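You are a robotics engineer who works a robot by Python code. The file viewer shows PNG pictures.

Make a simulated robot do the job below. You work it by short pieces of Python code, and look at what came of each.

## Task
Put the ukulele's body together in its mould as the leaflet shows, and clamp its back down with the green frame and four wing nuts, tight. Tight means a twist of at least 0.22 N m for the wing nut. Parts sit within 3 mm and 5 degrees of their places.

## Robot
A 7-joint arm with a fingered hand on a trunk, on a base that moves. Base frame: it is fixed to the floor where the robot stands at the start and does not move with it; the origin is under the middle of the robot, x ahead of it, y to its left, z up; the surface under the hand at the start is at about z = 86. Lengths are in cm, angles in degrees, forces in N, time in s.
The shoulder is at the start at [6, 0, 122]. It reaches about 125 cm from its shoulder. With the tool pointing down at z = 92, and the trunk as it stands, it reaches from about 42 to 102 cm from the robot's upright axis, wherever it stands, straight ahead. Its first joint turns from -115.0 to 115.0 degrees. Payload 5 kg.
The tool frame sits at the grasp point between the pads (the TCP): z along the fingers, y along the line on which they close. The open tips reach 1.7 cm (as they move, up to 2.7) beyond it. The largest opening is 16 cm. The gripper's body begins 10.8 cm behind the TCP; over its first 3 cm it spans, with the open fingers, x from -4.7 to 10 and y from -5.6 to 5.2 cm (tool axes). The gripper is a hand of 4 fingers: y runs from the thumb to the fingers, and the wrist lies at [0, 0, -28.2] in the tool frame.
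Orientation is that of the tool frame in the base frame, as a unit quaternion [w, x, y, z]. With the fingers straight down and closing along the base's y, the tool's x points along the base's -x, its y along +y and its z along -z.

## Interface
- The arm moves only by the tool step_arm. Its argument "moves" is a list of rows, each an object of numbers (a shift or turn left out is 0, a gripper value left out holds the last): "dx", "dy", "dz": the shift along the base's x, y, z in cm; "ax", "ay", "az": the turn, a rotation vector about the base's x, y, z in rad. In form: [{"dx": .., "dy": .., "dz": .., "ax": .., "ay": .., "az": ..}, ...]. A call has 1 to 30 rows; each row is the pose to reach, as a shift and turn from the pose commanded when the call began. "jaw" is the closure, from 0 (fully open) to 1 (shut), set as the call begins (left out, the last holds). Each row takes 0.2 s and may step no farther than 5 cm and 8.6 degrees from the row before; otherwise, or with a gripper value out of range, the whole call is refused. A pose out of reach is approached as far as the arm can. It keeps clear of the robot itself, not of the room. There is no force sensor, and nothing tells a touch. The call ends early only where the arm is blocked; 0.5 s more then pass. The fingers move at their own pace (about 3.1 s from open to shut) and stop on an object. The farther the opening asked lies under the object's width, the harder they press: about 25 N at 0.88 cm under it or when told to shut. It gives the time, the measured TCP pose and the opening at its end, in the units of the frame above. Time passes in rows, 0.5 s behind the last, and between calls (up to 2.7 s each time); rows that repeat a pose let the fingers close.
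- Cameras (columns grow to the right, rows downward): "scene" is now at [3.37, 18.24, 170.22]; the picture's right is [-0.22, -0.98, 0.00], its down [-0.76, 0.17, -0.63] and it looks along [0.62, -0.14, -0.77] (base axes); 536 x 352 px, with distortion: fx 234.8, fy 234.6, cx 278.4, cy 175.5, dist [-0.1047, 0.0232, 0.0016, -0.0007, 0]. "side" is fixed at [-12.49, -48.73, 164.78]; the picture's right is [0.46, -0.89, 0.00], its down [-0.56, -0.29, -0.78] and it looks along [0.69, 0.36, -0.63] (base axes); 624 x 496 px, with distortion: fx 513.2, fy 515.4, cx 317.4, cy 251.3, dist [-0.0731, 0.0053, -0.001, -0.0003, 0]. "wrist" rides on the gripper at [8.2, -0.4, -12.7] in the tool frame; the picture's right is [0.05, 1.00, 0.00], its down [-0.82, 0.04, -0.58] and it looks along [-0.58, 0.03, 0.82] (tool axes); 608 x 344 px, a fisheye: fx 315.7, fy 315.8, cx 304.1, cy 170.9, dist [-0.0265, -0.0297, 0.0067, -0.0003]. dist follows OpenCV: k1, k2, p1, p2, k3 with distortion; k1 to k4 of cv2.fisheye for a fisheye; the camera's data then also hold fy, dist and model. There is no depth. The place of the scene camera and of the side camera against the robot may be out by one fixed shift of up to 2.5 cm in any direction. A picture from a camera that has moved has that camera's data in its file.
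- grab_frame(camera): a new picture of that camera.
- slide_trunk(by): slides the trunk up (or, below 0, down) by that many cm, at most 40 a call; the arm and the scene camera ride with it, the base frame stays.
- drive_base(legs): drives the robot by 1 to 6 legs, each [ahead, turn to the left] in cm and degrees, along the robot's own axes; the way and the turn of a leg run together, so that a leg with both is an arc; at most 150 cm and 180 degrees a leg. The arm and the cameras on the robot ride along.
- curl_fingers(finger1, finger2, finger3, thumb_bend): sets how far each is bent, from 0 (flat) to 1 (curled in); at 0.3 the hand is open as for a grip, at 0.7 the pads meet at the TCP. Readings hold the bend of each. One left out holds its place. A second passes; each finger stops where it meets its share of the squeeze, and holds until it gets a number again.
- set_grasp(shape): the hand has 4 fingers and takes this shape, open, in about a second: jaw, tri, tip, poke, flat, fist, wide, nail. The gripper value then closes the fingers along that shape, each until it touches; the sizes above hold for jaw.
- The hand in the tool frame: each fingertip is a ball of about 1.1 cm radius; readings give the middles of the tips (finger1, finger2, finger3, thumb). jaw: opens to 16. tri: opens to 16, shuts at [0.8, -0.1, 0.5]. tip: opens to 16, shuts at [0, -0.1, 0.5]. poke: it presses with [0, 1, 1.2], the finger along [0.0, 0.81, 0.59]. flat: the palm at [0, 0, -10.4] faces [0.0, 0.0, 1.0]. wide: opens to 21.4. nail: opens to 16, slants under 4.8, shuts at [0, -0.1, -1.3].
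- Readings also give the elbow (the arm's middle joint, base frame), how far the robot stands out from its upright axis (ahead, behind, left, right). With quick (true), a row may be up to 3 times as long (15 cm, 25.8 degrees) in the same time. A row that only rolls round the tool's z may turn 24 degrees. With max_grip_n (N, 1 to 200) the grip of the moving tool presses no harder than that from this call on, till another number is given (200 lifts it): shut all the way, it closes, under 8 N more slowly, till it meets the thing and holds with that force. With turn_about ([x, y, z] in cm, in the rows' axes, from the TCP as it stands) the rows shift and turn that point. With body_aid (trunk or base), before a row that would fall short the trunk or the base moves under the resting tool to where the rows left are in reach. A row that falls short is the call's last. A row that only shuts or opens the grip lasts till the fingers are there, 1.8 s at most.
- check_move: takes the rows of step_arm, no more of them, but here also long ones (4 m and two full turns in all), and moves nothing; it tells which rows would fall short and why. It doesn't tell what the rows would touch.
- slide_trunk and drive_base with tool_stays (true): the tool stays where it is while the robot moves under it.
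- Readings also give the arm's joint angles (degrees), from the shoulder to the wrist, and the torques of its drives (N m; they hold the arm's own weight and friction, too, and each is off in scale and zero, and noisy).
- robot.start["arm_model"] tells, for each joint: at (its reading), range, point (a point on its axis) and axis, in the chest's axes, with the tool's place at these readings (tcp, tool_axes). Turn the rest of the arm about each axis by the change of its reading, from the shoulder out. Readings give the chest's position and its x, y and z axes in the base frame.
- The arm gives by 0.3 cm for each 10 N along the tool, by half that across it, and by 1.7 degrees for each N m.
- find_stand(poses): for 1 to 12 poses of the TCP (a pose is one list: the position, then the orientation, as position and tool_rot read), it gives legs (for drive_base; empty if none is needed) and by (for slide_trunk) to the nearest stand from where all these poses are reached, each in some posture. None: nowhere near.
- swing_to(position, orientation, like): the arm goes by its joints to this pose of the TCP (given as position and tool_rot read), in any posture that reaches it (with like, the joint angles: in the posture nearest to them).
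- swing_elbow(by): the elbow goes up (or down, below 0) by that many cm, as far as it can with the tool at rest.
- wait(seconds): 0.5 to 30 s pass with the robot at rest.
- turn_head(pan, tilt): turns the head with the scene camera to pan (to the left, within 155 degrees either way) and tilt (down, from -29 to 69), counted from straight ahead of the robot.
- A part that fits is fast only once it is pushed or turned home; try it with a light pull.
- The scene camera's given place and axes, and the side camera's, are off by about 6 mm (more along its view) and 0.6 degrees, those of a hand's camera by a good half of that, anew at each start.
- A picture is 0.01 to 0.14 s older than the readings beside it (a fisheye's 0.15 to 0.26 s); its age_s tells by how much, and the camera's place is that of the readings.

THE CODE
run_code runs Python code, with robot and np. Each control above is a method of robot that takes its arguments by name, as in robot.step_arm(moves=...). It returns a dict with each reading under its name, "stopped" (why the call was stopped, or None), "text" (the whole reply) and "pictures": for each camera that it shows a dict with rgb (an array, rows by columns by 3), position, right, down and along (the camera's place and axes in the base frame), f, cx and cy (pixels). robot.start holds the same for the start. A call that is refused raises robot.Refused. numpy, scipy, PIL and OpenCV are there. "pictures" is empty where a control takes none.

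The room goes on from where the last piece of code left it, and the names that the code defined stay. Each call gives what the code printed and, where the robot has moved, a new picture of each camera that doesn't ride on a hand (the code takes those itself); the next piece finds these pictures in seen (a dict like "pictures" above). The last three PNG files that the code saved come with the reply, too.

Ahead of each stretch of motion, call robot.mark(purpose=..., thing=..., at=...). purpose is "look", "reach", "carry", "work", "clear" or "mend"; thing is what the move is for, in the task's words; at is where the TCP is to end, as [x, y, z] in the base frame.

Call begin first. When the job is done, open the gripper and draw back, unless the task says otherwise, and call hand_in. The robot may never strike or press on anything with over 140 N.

Request:
begin()

```text
The code runs in /workdir/runs/start0.
t: 0.0
position: [63.81, -1.96, 117.61]
tool_rot: [0.001, 0.0, 1.0, 0.001]
finger_gap: 16.0
shape: jaw
bend: [0.3, 0.3, 0.3, 0.3]
fingertips: [[3.03, 9.05, 0.69], [0.05, 9.08, 0.76], [-3.03, 9.03, 0.75], [0.03, -9.3, 0.39]]
joint angles: [19.5, 16.7, 20.8, 109.5, -7.1, 55.0, -85.5]
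joint torques: [0.79, -32.6, 2.91, -15.52, 0.13, 0.02, 0.1]
elbow: [23.86, -4.9, 168.65]
trunk travel left (down, up): [-57.5, 41.5]
robot x, y, heading: [0.11, 0.0, 0.2]
stands out: [69.3, 31.0, 35.0, 35.0]
chest position: [-0.01, -0.0, 122.09]
chest axes: [[1.0, 0.0, -0.0001], [0.0, 1.0, 0.0], [0.0001, 0.0, 1.0]]
head pan, tilt: [-12.6, 50.7]
at 0 s; pictures: scene, side
```

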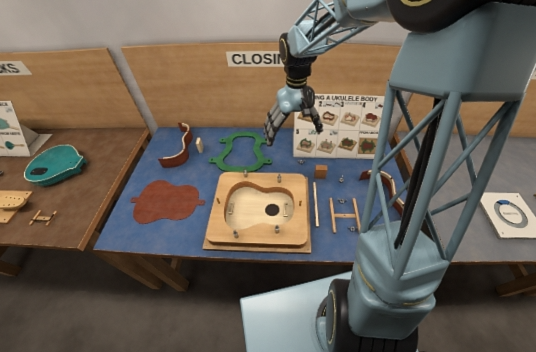

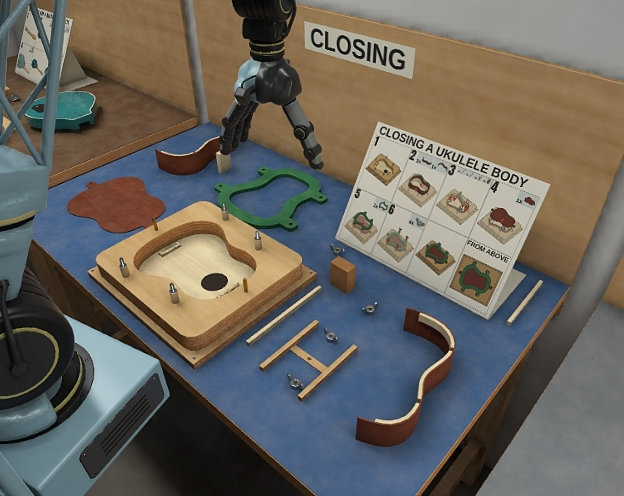

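```python
import cv2, os
from PIL import Image
print(robot.start.keys())
print(robot.start['arm_model'])
def save(a,name,box=None,s=1):
    im=Image.fromarray(a)
    if box: im=im.crop(box)
    if s!=1: im=im.resize((int(im.width*s),int(im.height*s)),Image.LANCZOS)
    im.save(name)
P={}
for c in ['scene','side','wrist']:
    r=robot.grab_frame(camera=c)
    P[c]=r['pictures'][c]
    print(c,{k:v for k,v in P[c].items() if k!='rgb'})
save(P['side']['rgb'],'a.png',(325,110,565,330),5)
save(P['scene']['rgb'],'b.png',(100,80,440,270),4)
save(P['wrist']['rgb'],'c.png',None,2)
```

```text
dict_keys(['stopped', 'text', 't', 'position', 'tool_rot', 'finger_gap', 'shape', 'bend', 'fingertips', 'joint angles', 'joint torques', 'elbow', 'trunk travel left (down, up)', 'robot x, y, heading', 'stands out', 'chest position', 'chest axes', 'head pan, tilt', 'pictures', 'arm_model'])
{'at': [19.51, 16.67, 20.81, 109.52, -7.06, 55.04, -85.45], 'range': [[-112.0, 112.0], [-18.0, 155.0], [-147.0, 147.0], [2.0, 147.0], [-164.0, 164.0], [-115.0, 115.0], [-172.0, 172.0]], 'point': [[5.99, -0.01, -9.99], [5.99, -0.01, 0.01], [10.04, -1.44, 14.35], [23.65, -4.64, 46.67], [38.18, -4.01, 41.74], [63.79, -1.95, 23.79], [63.79, -1.94, 16.79]], 'axis': [[0.0001, 0.0, -1.0], [0.334, 0.9426, 0.0001], [0.2703, -0.0959, 0.958], [-0.0086, 0.9948, 0.102], [0.8171, 0.0657, -0.5728], [-0.0794, 0.9968, 0.0012], [0.0003, 0.0012, -1.0]], 'slides': [False, False, False, False, False, False, False], 'tcp': [63.79, -1.91, -4.38], 'tool_axes': [[-1.0, -0.0001, -0.0003], [-0.0001, 1.0, 0.0012], [0.0003, 0.0012, -1.0]]}
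scene {'position': array([  3.37,  18.24, 170.22]), 'right': array([-2.184e-01, -9.759e-01,  1.000e-04]), 'down': array([-0.7556,  0.169 , -0.6329]), 'along': array([ 0.6176, -0.1383, -0.7742]), 'f': 234.8, 'cx': 278.4, 'cy': 175.5, 'fy': 234.6, 'dist': array([-0.1047,  0.0232,  0.0016, -0.0007,  0.    ]), 'model': 'radial', 'age_s': 0.031}
side {'position': array([-12.49, -48.73, 164.78]), 'right': array([ 0.456, -0.89 ,  0.   ]), 'down': array([-0.5582, -0.286 , -0.7789]), 'along': array([ 0.6932,  0.3551, -0.6272]), 'f': 513.2, 'cx': 317.4, 'cy': 251.3, 'fy': 515.4, 'dist': array([-0.0731,  0.0053, -0.001 , -0.0003,  0.    ]), 'model': 'radial', 'age_s': 0.067}
wrist {'position': array([ 55.48,  -2.29, 130.39]), 'right': array([-0.0526,  0.9987,  0.0021]), 'down': array([0.8149, 0.0417, 0.5781]), 'along': array([ 0.5772,  0.0321, -0.816 ]), 'f': 315.7, 'cx': 304.1, 'cy': 170.9, 'fy': 315.8, 'dist': array([-0.0265, -0.0297,  0.0067, -0.0003]), 'model': 'fisheye', 'age_s': 0.227}
at 0 s; pictures: a.png, b.png, c.png
```

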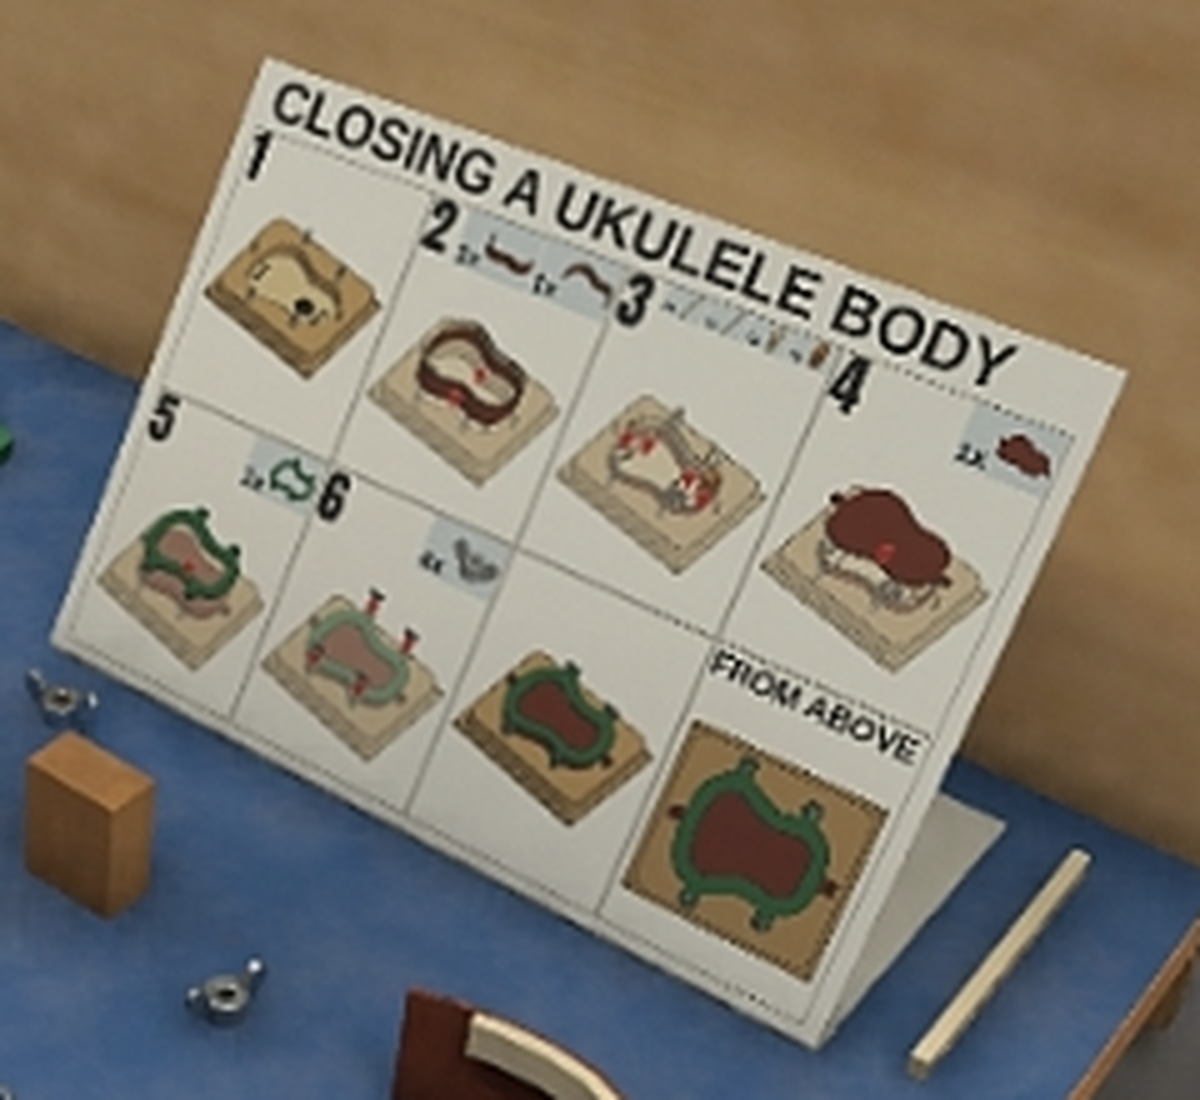

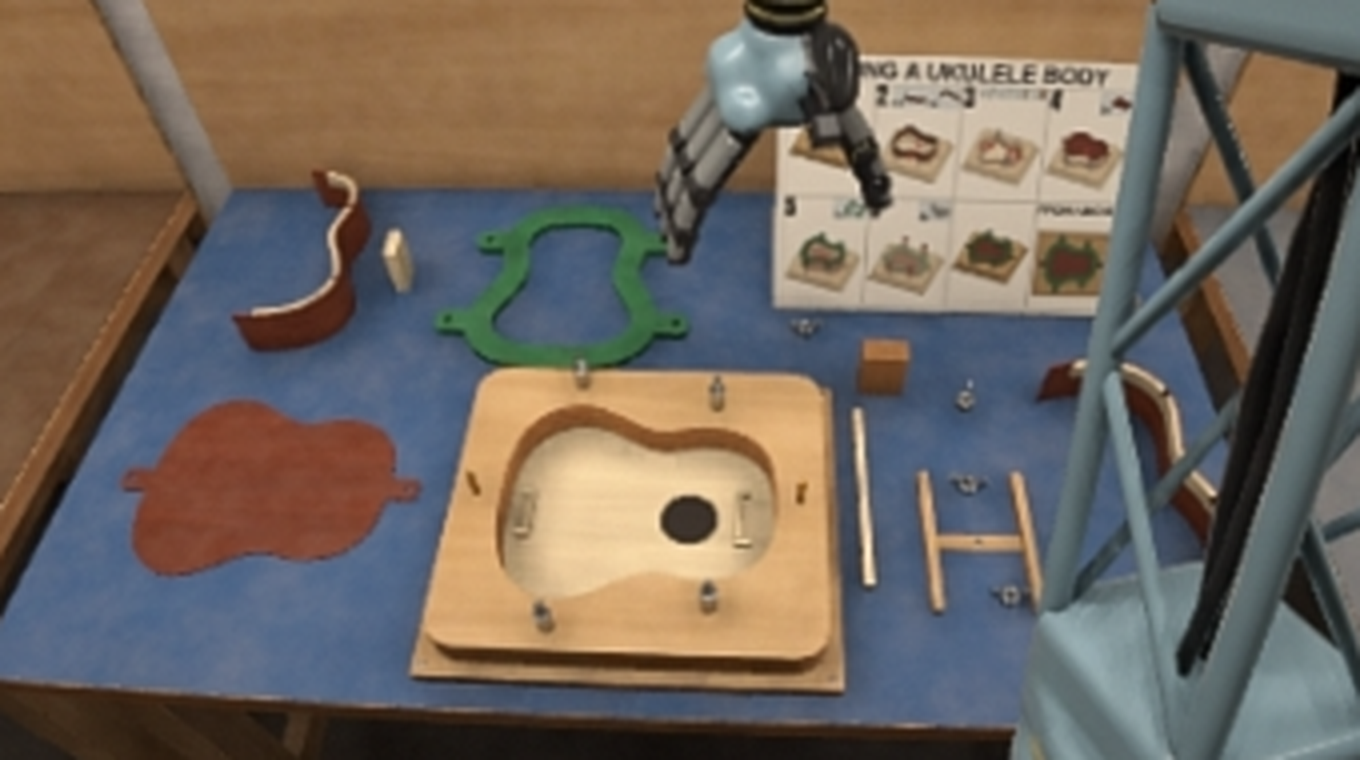

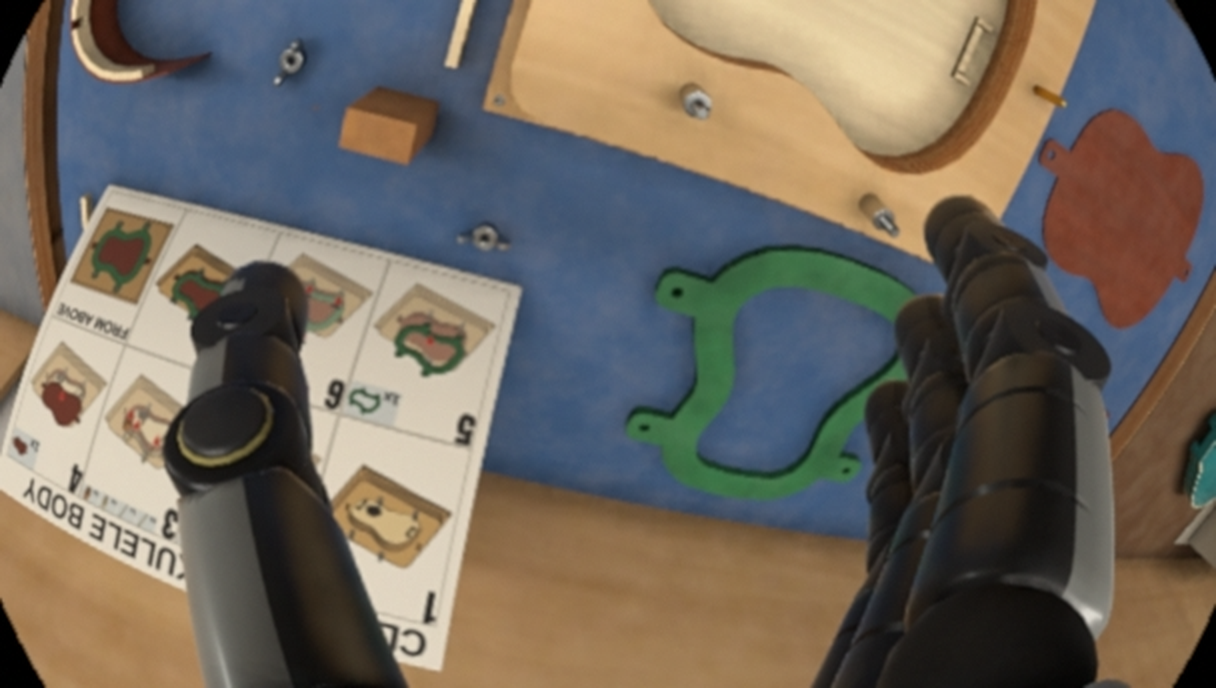

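```python
def avg(c,n=8):
    L=[robot.grab_frame(camera=c)['pictures'][c] for i in range(n)]
    p=dict(L[-1]); p['rgb']=np.clip(np.mean([l['rgb'].astype(float) for l in L],0)+.5,0,255).astype(np.uint8)
    return p
S0=avg('side',12); C0=avg('scene',12); W0=avg('wrist',12)
save(S0['rgb'],'a.png',(390,145,540,250),9)
save(S0['rgb'],'b.png',(55,125,345,375),4.5)
save(S0['rgb'],'c.png',(230,230,560,470),4)
print(robot.grab_frame(camera='side')['text'])
```

```text
taken
at 0 s; pictures: a.png, b.png, c.png
```

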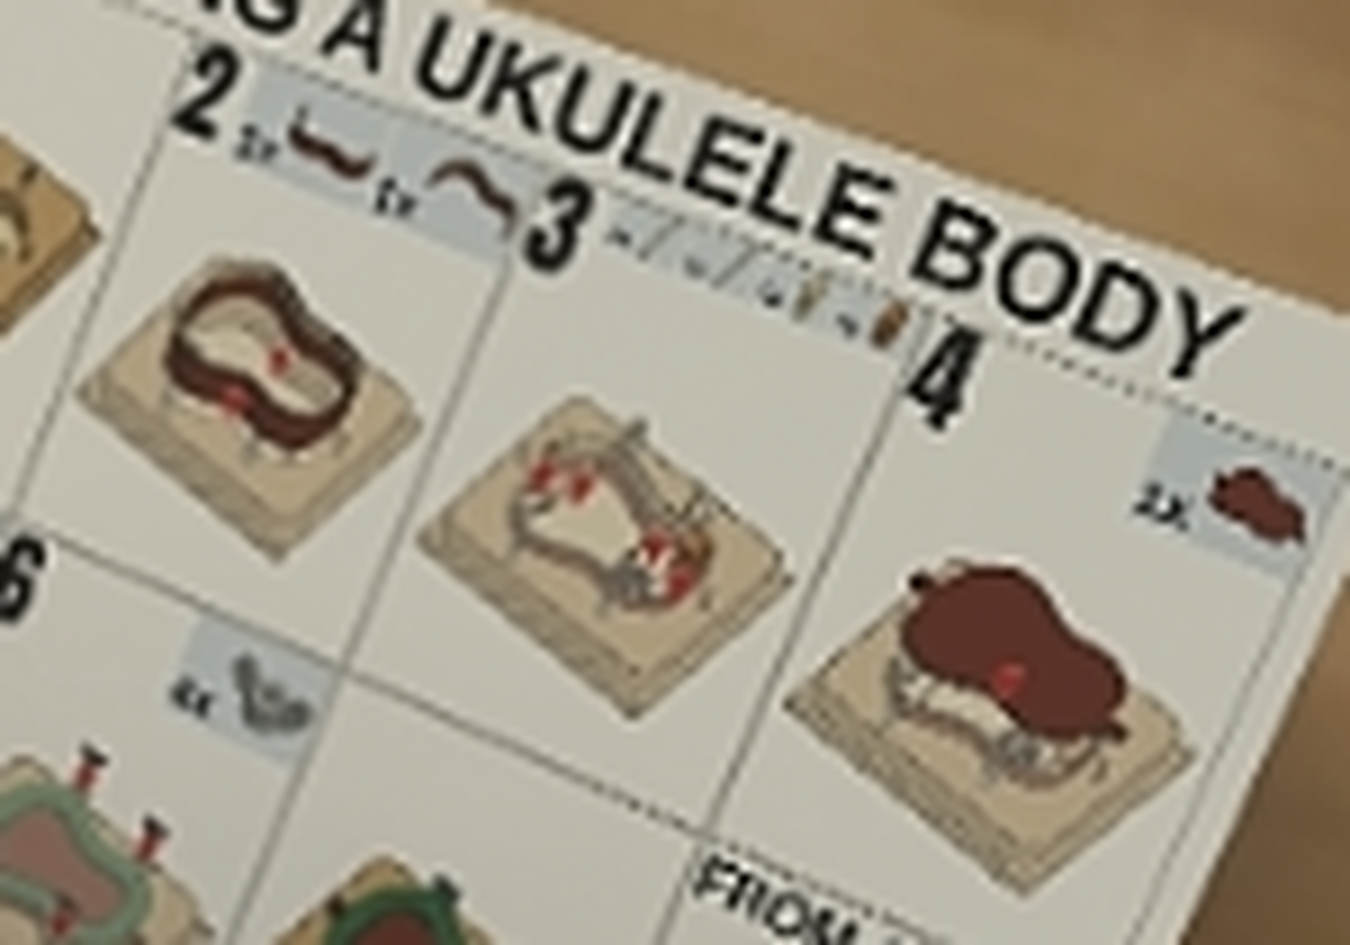

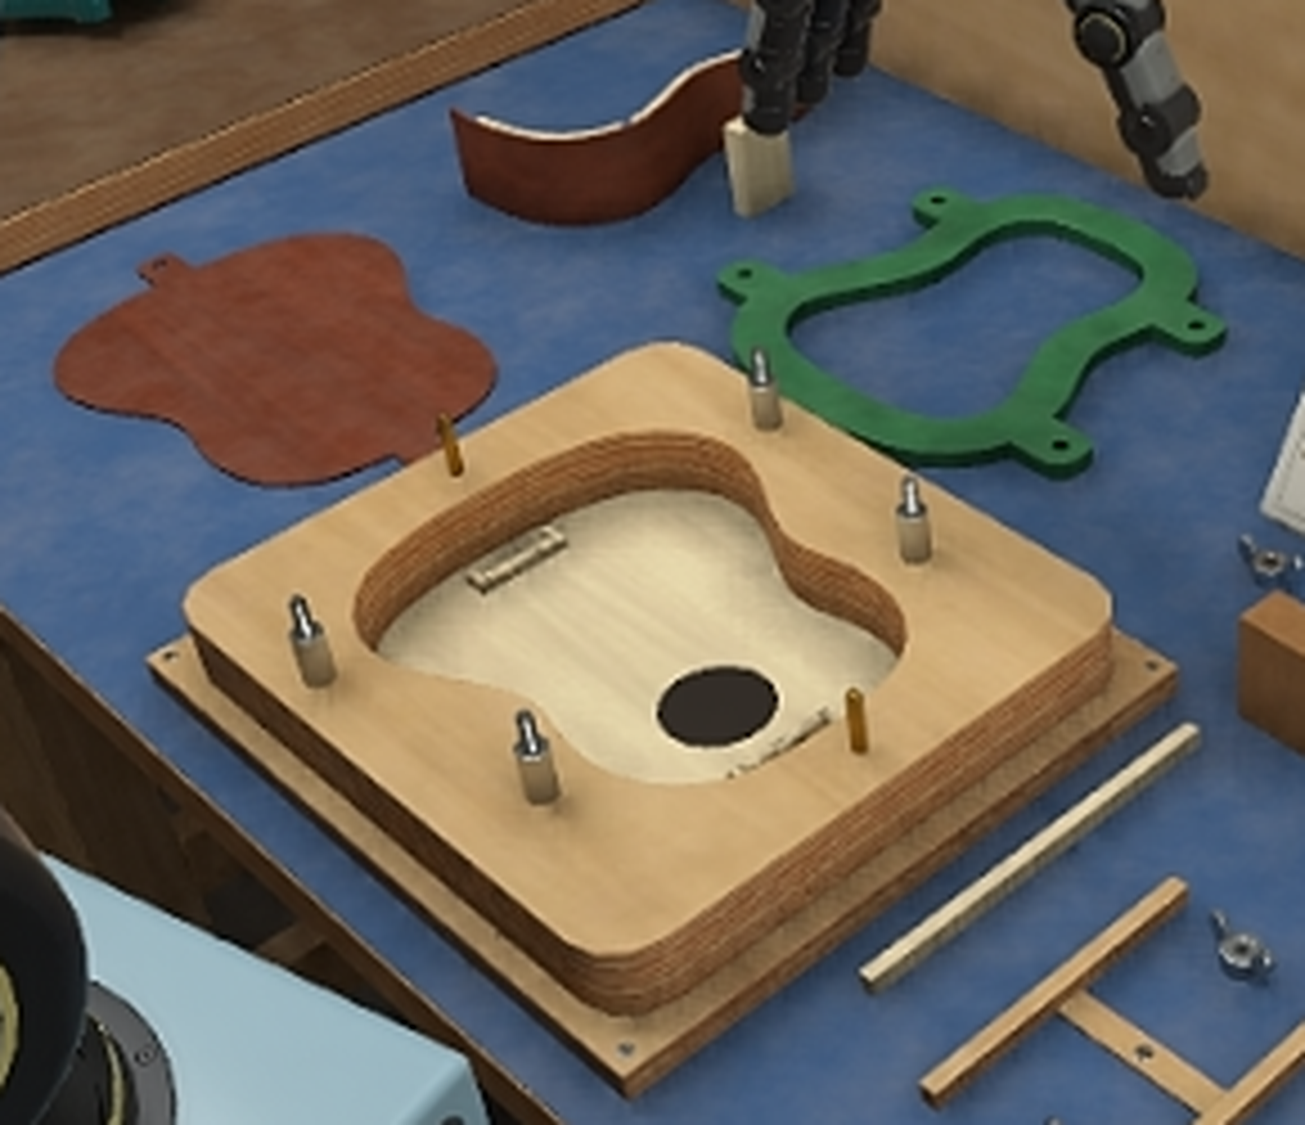

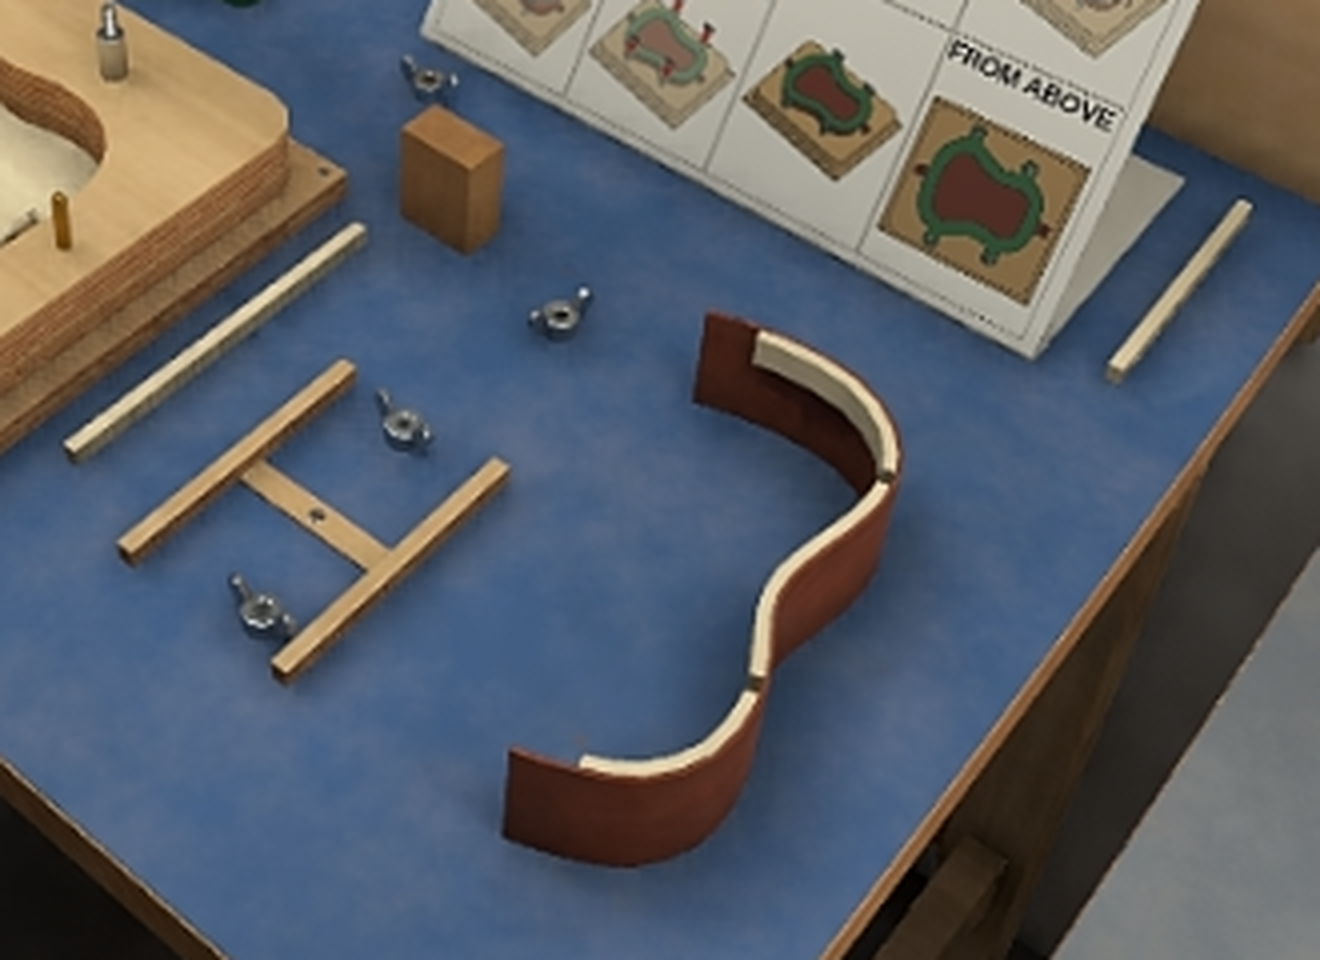

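```python
from scipy.spatial.transform import Rotation as Rot
from scipy.optimize import least_squares
np.set_printoptions(precision=2,suppress=True,linewidth=150)
def camR(p):
    M=np.array([p['right'],p['down'],p['along']],float).T
    u,s,vt=np.linalg.svd(M); return u@vt
def K(p): return np.array([[p['f'],0,p['cx']],[0,p['fy'],p['cy']],[0,0,1.]])
def proj(p,X):
    X=np.asarray(X,float); sh=X.shape[:-1]; X=X.reshape(-1,3)
    c=(X-p['position'])@camR(p); d=p['dist']
    if p['model']=='fisheye':
        r=np.hypot(c[:,0],c[:,1])+1e-12; th=np.arctan2(r,c[:,2])
        t=th*(1+d[0]*th**2+d[1]*th**4+d[2]*th**6+d[3]*th**8)
        x=c[:,0]/r*t; y=c[:,1]/r*t
        bad=th>1.45
    else:
        a=c[:,0]/c[:,2]; b=c[:,1]/c[:,2]; r2=a*a+b*b
        k=1+d[0]*r2+d[1]*r2**2+d[4]*r2**3
        x=a*k+2*d[2]*a*b+d[3]*(r2+2*a*a); y=b*k+d[2]*(r2+2*b*b)+2*d[3]*a*b
        bad=c[:,2]<=0
    o=np.stack([x*p['f']+p['cx'],y*p['fy']+p['cy']],-1)
    o[bad]=-1e4
    return o.reshape(sh+(2,))
def ray(p,uv):
    uv=np.asarray(uv,float).reshape(-1,2); d=p['dist']
    x=(uv[:,0]-p['cx'])/p['f']; y=(uv[:,1]-p['cy'])/p['fy']
    if p['model']=='fisheye':
        t=np.hypot(x,y)+1e-12; th=t.copy()
        for i in range(30):
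            f=th*(1+d[0]*th**2+d[1]*th**4+d[2]*th**6+d[3]*th**8)-t
            th-=f/(1+3*d[0]*th**2+5*d[1]*th**4+7*d[2]*th**6+9*d[3]*th**8)
        c=np.stack([x/t*np.sin(th),y/t*np.sin(th),np.cos(th)],-1)
    else:
        a=x.copy(); b=y.copy()
        for i in range(40):
            r2=a*a+b*b; k=1+d[0]*r2+d[1]*r2**2+d[4]*r2**3
            a,b=(x-2*d[2]*a*b-d[3]*(r2+2*a*a))/k,(y-d[2]*(r2+2*b*b)-2*d[3]*a*b)/k
        c=np.stack([a,b,np.ones_like(a)],-1); c/=np.linalg.norm(c,axis=1)[:,None]
    return c@camR(p).T
def onz(p,uv,z):
    r=ray(p,uv); t=(z-p['position'][2])/r[:,2]; o=p['position']+r*t[:,None]
    return o[0] if np.ndim(uv)==1 else o
def tri(obs):
    A=np.zeros((3,3)); b=np.zeros(3)
    for p,uv in obs:
        r=ray(p,uv)[0]; M=np.eye(3)-np.outer(r,r); A+=M; b+=M@p['position']
    X=np.linalg.solve(A,b)
    return X,[np.round(proj(p,X)-uv,1) for p,uv in obs]
def topview(p,z,xr,yr,s=20,grid=5,name=None):
    # picture: up=+x, left=+y
    xs=np.arange(xr[1],xr[0],-1/s); ys=np.arange(yr[1],yr[0],-1/s)
    Y,X=np.meshgrid(ys,xs); uv=proj(p,np.stack([X,Y,np.full_like(X,z)],-1)).astype(np.float32)
    im=cv2.remap(p['rgb'],uv[...,0],uv[...,1],cv2.INTER_CUBIC)
    if grid:
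        o=im.copy()
        for x in np.arange(np.ceil(xr[0]/grid)*grid,xr[1],grid):
            v=int(round((xr[1]-x)*s)); cv2.line(o,(0,v),(im.shape[1],v),(255,255,0),1); cv2.putText(im,'%g'%x,(2,v-2),0,.45,(255,255,0),1); cv2.putText(o,'%g'%x,(2,v-2),0,.45,(255,255,0),1)
        for y in np.arange(np.ceil(yr[0]/grid)*grid,yr[1],grid):
            u=int(round((yr[1]-y)*s)); cv2.line(o,(u,0),(u,im.shape[0]),(255,255,0),1); cv2.putText(im,'%g'%y,(u+2,12),0,.45,(255,255,0),1); cv2.putText(o,'%g'%y,(u+2,12),0,.45,(255,255,0),1)
        im=cv2.addWeighted(im,.7,o,.3,0)
    if name: Image.fromarray(im).save(name)
    return im
def px(box,s,u,v): return np.array([box[0]+(u+.5)/s-.5,box[1]+(v+.5)/s-.5])
sb=lambda u,v:px((55,125),4.5,u,v); sc=lambda u,v:px((230,230),4,u,v); cb=lambda u,v:px((100,80),4,u,v); wb=lambda u,v:px((0,0),2,u,v)
pts={'stud_far_L':[(S0,sb(759,352)),(C0,cb(581,361)),(W0,wb(893,230))],
'stud_far_R':[(S0,sb(908,478)),(C0,cb(717,379)),(W0,wb(703,112))],
'stud_near_L':[(S0,sb(296,598)),(C0,cb(537,601))],
'stud_near_R':[(S0,sb(526,712)),(C0,cb(709,583))],
'pinL':[(S0,sb(444,417)),(C0,cb(470,473)),(W0,wb(1064,102))],
'pinR':[(S0,sb(853,690)),(C0,cb(803,484))],
'frameholeNR':[(S0,sb(1060,444)),(C0,cb(675,322)),(W0,wb(677,292))],
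'frameholeFR':[(S0,sb(1196,325)),(W0,wb(645,428))],
'frameholeFL':[(S0,sb(937,201)),(C0,cb(490,239)),(W0,wb(846,467))],
'frameholeNL':[(S0,sb(744,273)),(C0,cb(447,319))],
'hole':[(S0,sb(717,706)),(C0,cb(689,518))],
'screwFR':[(S0,sb(1152,665)),(W0,wb(498,100))],
'nut0':[(S0,sc(428,78)),(C0,cb(804,326)),(W0,wb(484,236))],
'nut1':[(S0,sc(562,315)),(C0,cb(965,399)),(W0,wb(291,61))],
'nut2':[(S0,sc(404,424)),(C0,cb(967,484))],
'nut3':[(S0,sc(262,608)),(C0,cb(1010,594))],
}
for k,o in pts.items():
    print(k,*tri(o), tri(o[:2])[0])
topview(S0,86,(30,100),(-55,55),12,name='a.png')
topview(C0,86,(30,100),(-55,55),12,name='b.png')
topview(W0,86,(30,100),(-55,55),12,name='c.png')
```

```text
stud_far_L [69.6  17.97 95.71] [array([3.5, 2.4]), array([-0.2, -1.3]), array([ 7., -3.])] [68.04 17.91 97.05]
stud_far_R [63.24  4.43 96.42] [array([3.6, 1.4]), array([ 0.5, -1. ]), array([ 9.6, -3.6])] [62.34  4.83 97.14]
stud_near_L [41.56 25.19 97.25] [array([ 0.1, -0.1]), array([-0. ,  0.1])] [41.56 25.19 97.25]
stud_near_R [40.25 10.51 97.2 ] [array([-0.4,  0.4]), array([ 0. , -0.3])] [40.25 10.51 97.2 ]
pinL [58.32 30.63 94.53] [array([3.1, 2.3]), array([-0.6, -0.6]), array([ 4.1, -0.8])] [57.03 30.16 96.04]
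pinR [49.11 -0.51 95.89] [array([-0.5,  0.7]), array([ 0. , -0.5])] [49.11 -0.51 95.89]
frameholeNR [80.02  5.64 87.6 ] [array([3.1, 0.4]), array([ 0.8, -0.7]), array([ 7.3, -2.8])] [79.32  6.15 87.98]
frameholeFR [92.12  3.3  90.06] [array([ 2.2, -1.9]), array([ 2.5, -3.7])] [92.12  3.3  90.06]
frameholeFL [100.9   26.78  86.9 ] [array([3.1, 1.2]), array([ 0.4, -0.6]), array([ 5.6, -1.1])] [99.39 26.9  87.97]
frameholeNL [86.04 32.96 88.03] [array([-0.2,  0.4]), array([ 0. , -0.3])] [86.04 32.96 88.03]
hole [52.   10.04 88.47] [array([ 0.1, -0.2]), array([-0. ,  0.1])] [52.   10.04 88.47]
screwFR [64.75 -8.39 88.98] [array([ 3.7, -1.5]), array([ 5. , -4.6])] [64.75 -8.39 88.98]
nut0 [75.57 -9.39 88.06] [array([ 2.2, -0.6]), array([ 1.2, -0.7]), array([ 7. , -3.3])] [75.55 -8.83 87.7 ]
nut1 [ 61.28 -24.03  87.65] [array([ 2.4, -0.9]), array([ 0.6, -0.9]), array([ 5.4, -4.4])] [ 60.97 -23.63  87.5 ]
nut2 [ 50.27 -19.52  87.46] [array([-0.1,  0.2]), array([ 0. , -0.1])] [ 50.27 -19.52  87.46]
nut3 [ 37.17 -18.72  87.67] [array([ 0., -0.]), array([0., 0.])] [ 37.17 -18.72  87.67]
at 0 s; pictures: a.png, b.png, c.png
```

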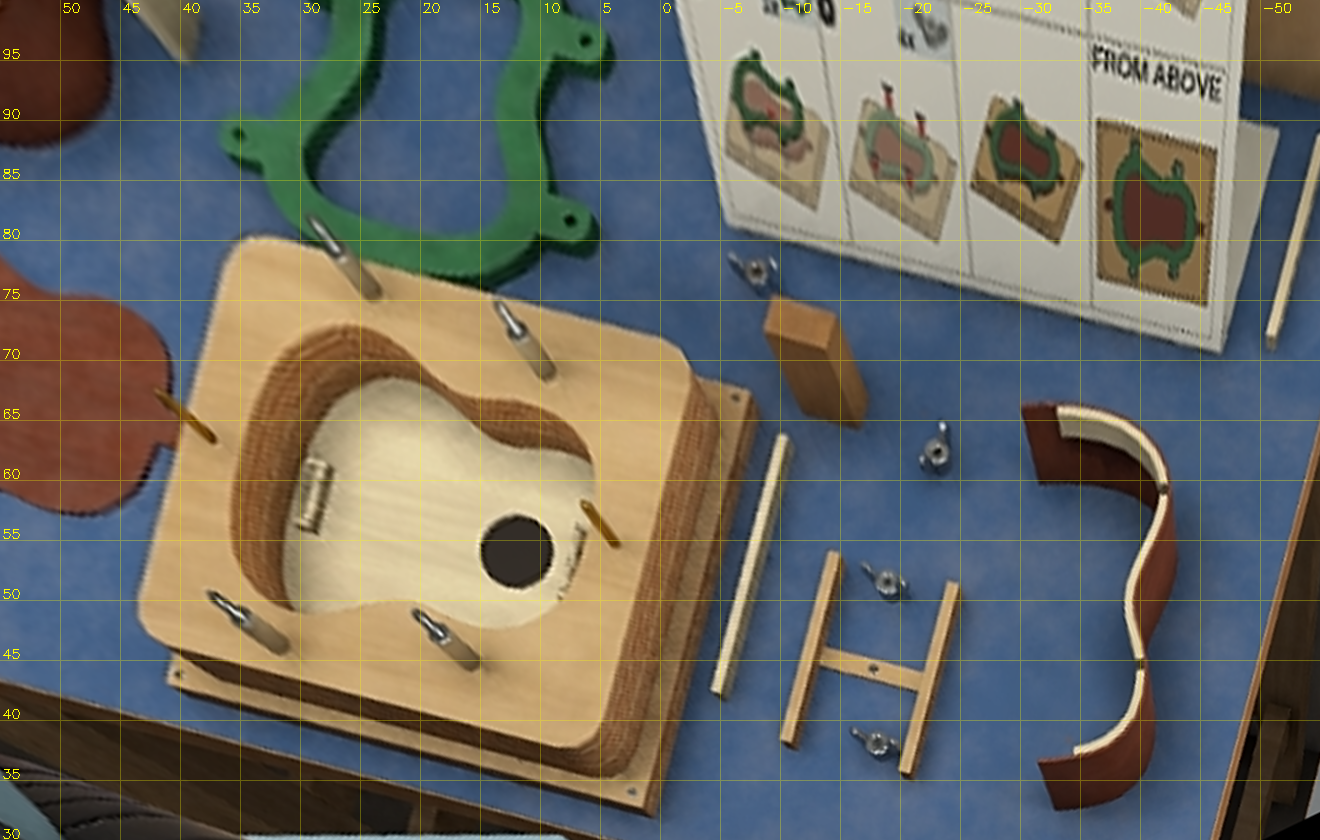

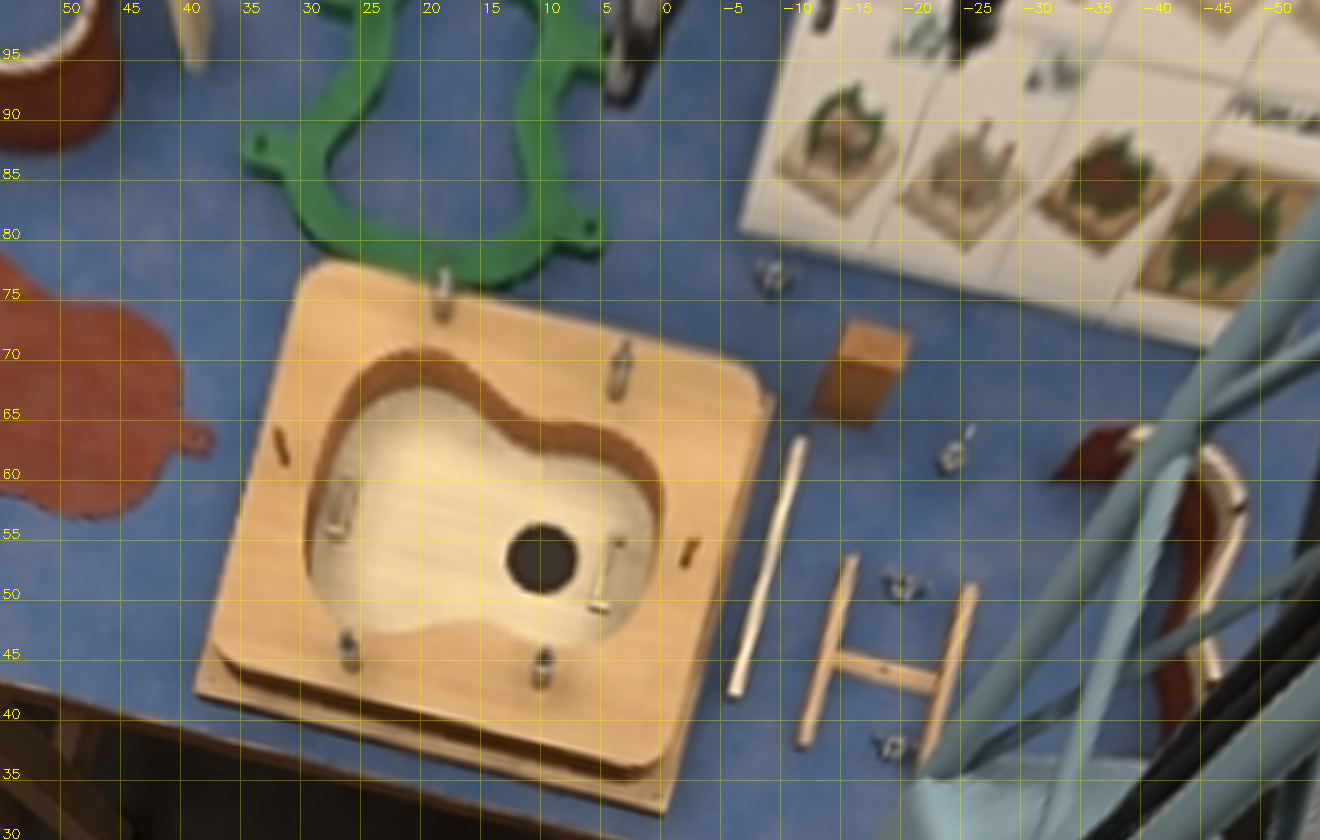

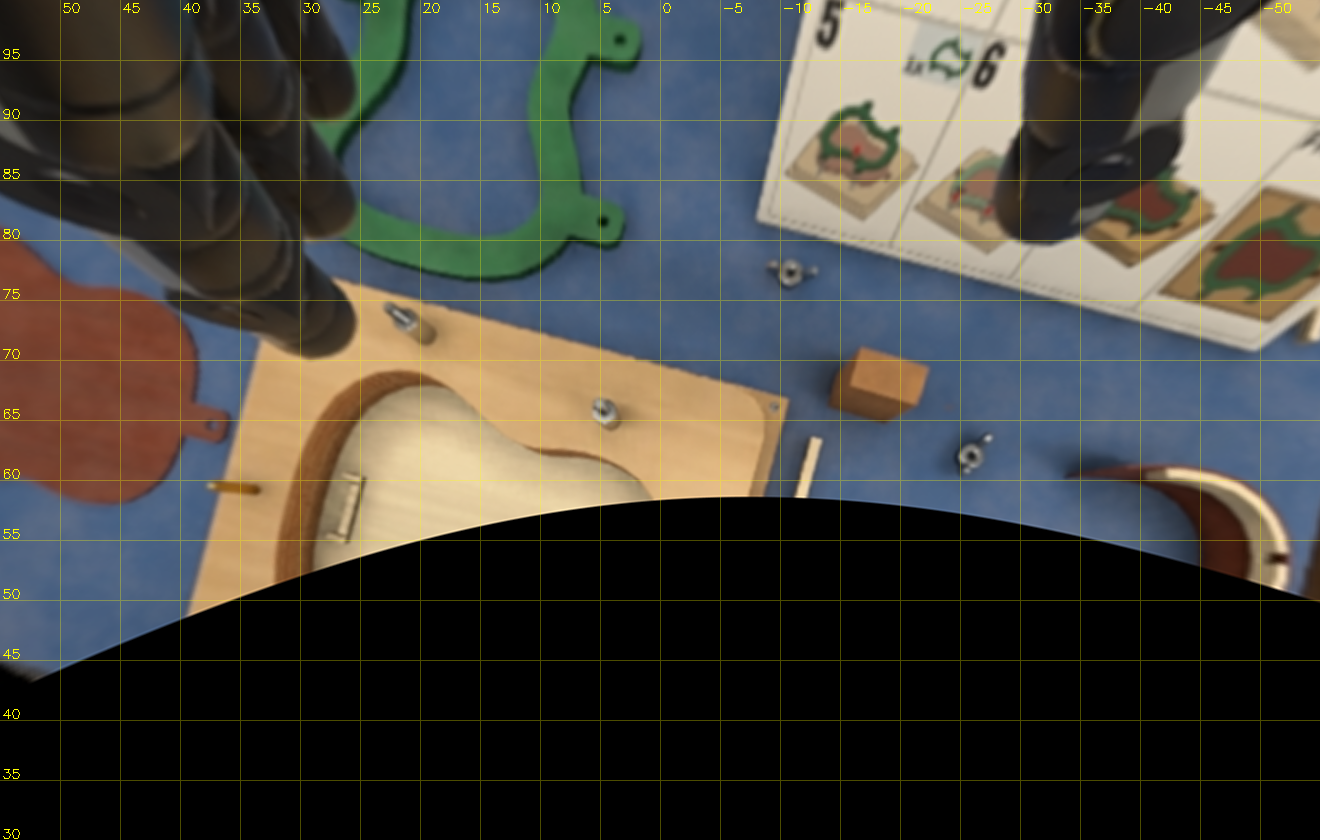

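```python
save(S0['rgb'],'a.png',(55,125,245,245),7)
save(W0['rgb'],'b.png',(420,0,608,190),6)
save(C0['rgb'],'c.png',(0,90,220,260),6)
```

```text
at 0 s; pictures: a.png, b.png, c.png
```

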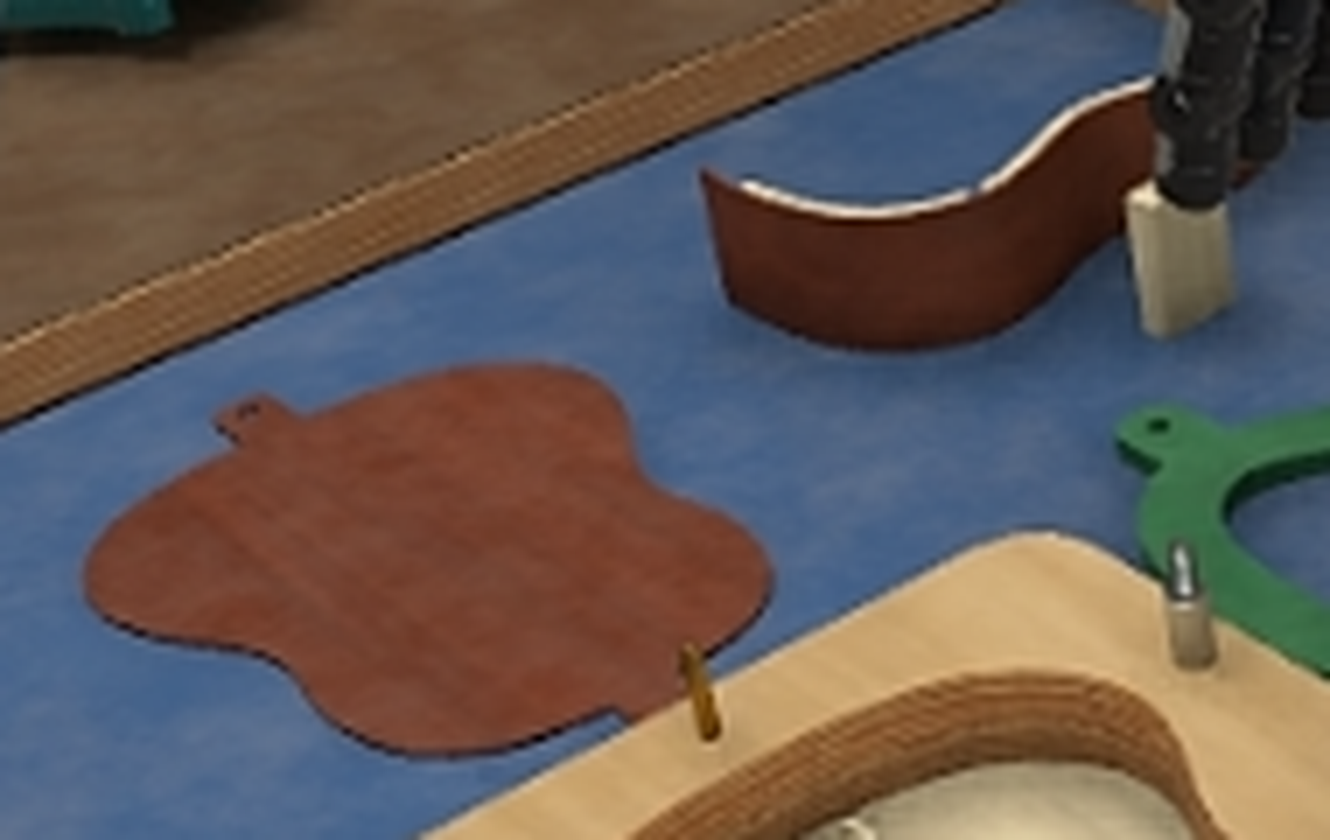

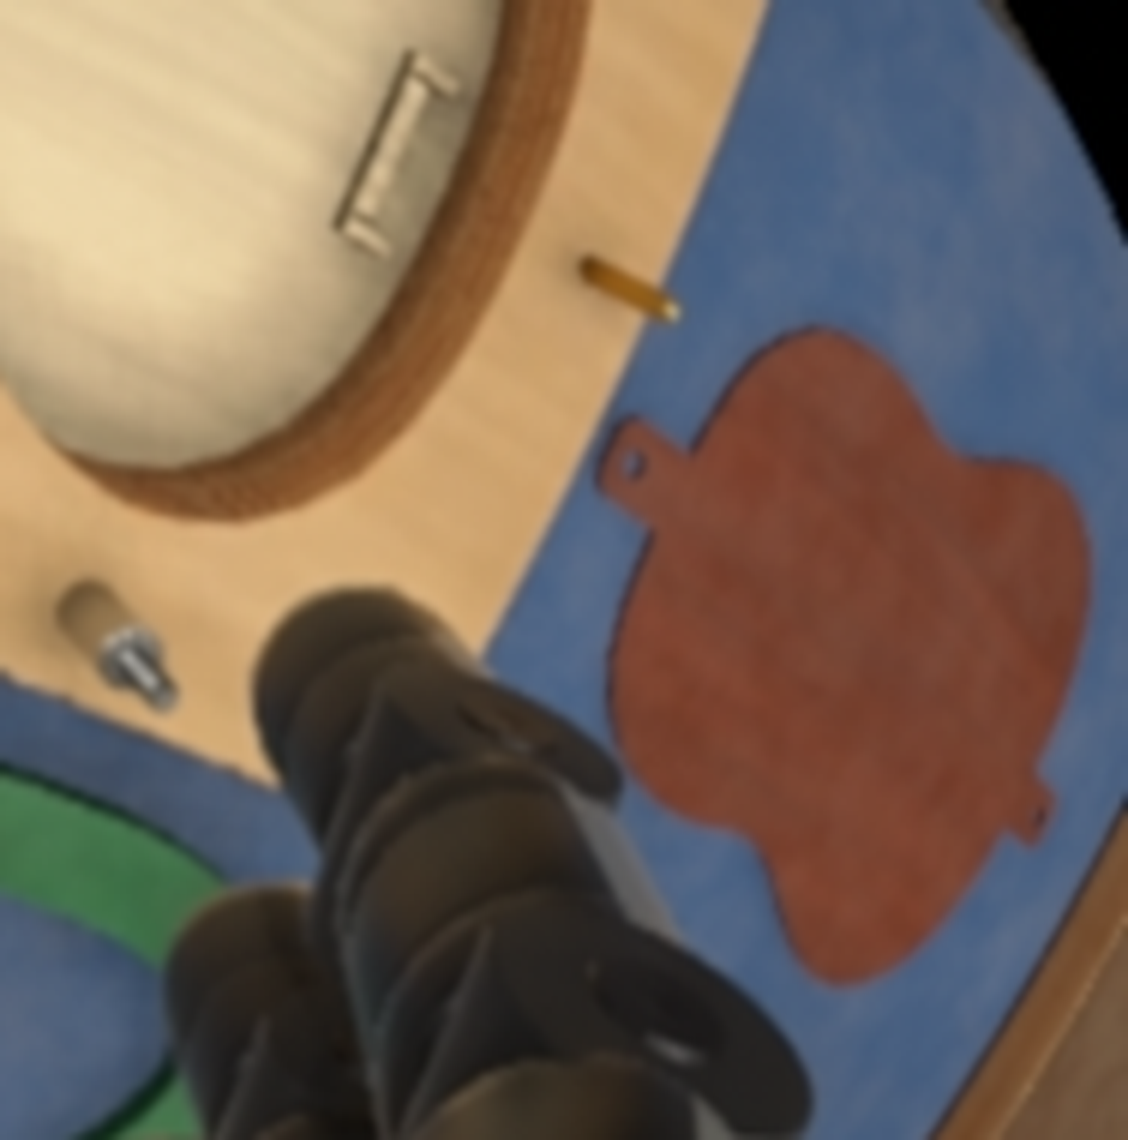

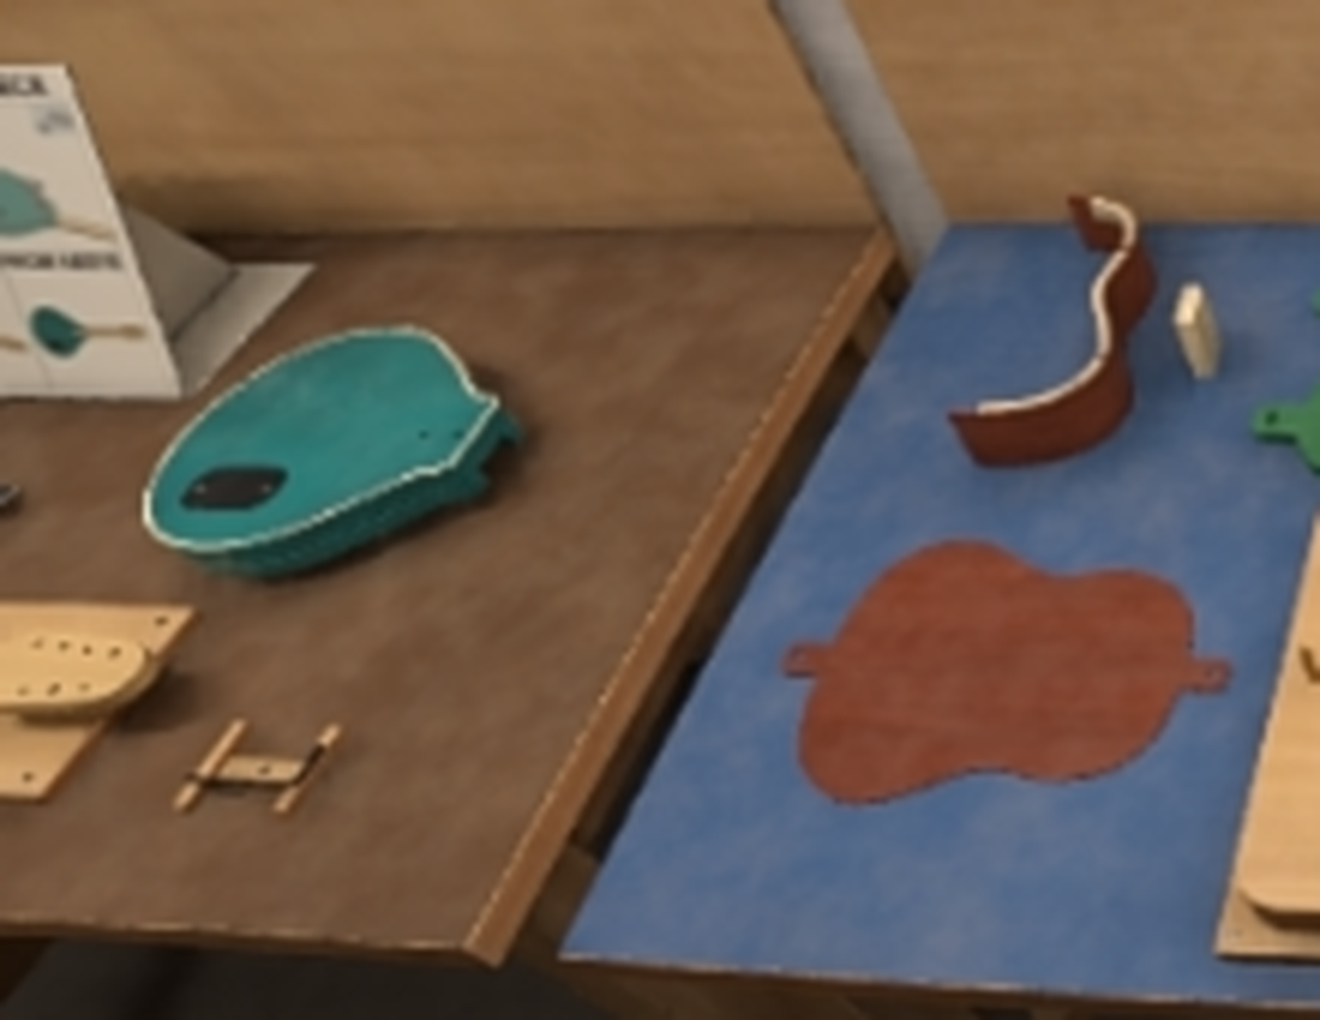

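```python
def q2R(q): return Rot.from_quat([q[1],q[2],q[3],q[0]]).as_matrix()
def R2q(R):
    q=Rot.from_matrix(R).as_quat(); return [q[3],q[0],q[1],q[2]]
st=robot.start
T=np.array(st['position'])+np.array(st['fingertips'])@q2R(st['tool_rot']).T
def crop(p,box,s,name=None,marks=None,lines=None,ticks=True):
    box=[int(round(b)) for b in box]
    im=Image.fromarray(p['rgb']).crop(box); im=np.array(im.resize((int(im.width*s),int(im.height*s)),Image.BICUBIC))
    f=lambda uv:((np.asarray(uv)-box[:2]+.5)*s-.5)
    if lines:
        for L,col in lines:
            uv=f(proj(p,L)); cv2.polylines(im,[np.round(uv*16).astype(np.int32)],False,col,1,cv2.LINE_AA,4)
    if marks is not None:
        for X in marks:
            u,v=f(proj(p,X)); 
            if abs(u)<1e4: cv2.drawMarker(im,(int(round(u)),int(round(v))),(255,0,255),cv2.MARKER_CROSS,11,1)
    if ticks:
        step=10 if s>=5 else (20 if s>=3 else 50)
        for u in range((box[0]//step+1)*step,box[2],step):
            x=int(f([u,0])[0]); cv2.line(im,(x,0),(x,6),(255,255,0),1); cv2.putText(im,str(u),(x-12,18),0,.4,(255,255,0),1)
        for v in range((box[1]//step+1)*step,box[3],step):
            y=int(f([0,v])[1]); cv2.line(im,(0,y),(6,y),(255,255,0),1); cv2.putText(im,str(v),(8,y+4),0,.4,(255,255,0),1)
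    if name: Image.fromarray(im).save(name)
    return im
crop(S0,(200,40,350,180),8,'a.png',marks=T)
crop(C0,(250,60,340,160),10,'b.png',marks=T)
w=dict(W0); Image.fromarray(crop(W0,(0,80,270,344),4.5,ticks=False)[::-1,::-1]).save('c.png')
print(T, proj(W0,T))
```

```text
[[ 60.78   7.09 116.93]
 [ 63.76   7.12 116.87]
 [ 66.84   7.07 116.88]
 [ 63.78 -11.26 117.2 ]] [[477.81 112.06]
 [462.45 158.92]
 [445.98 200.86]
 [131.72 148.32]]
at 0 s; pictures: a.png, b.png, c.png
```

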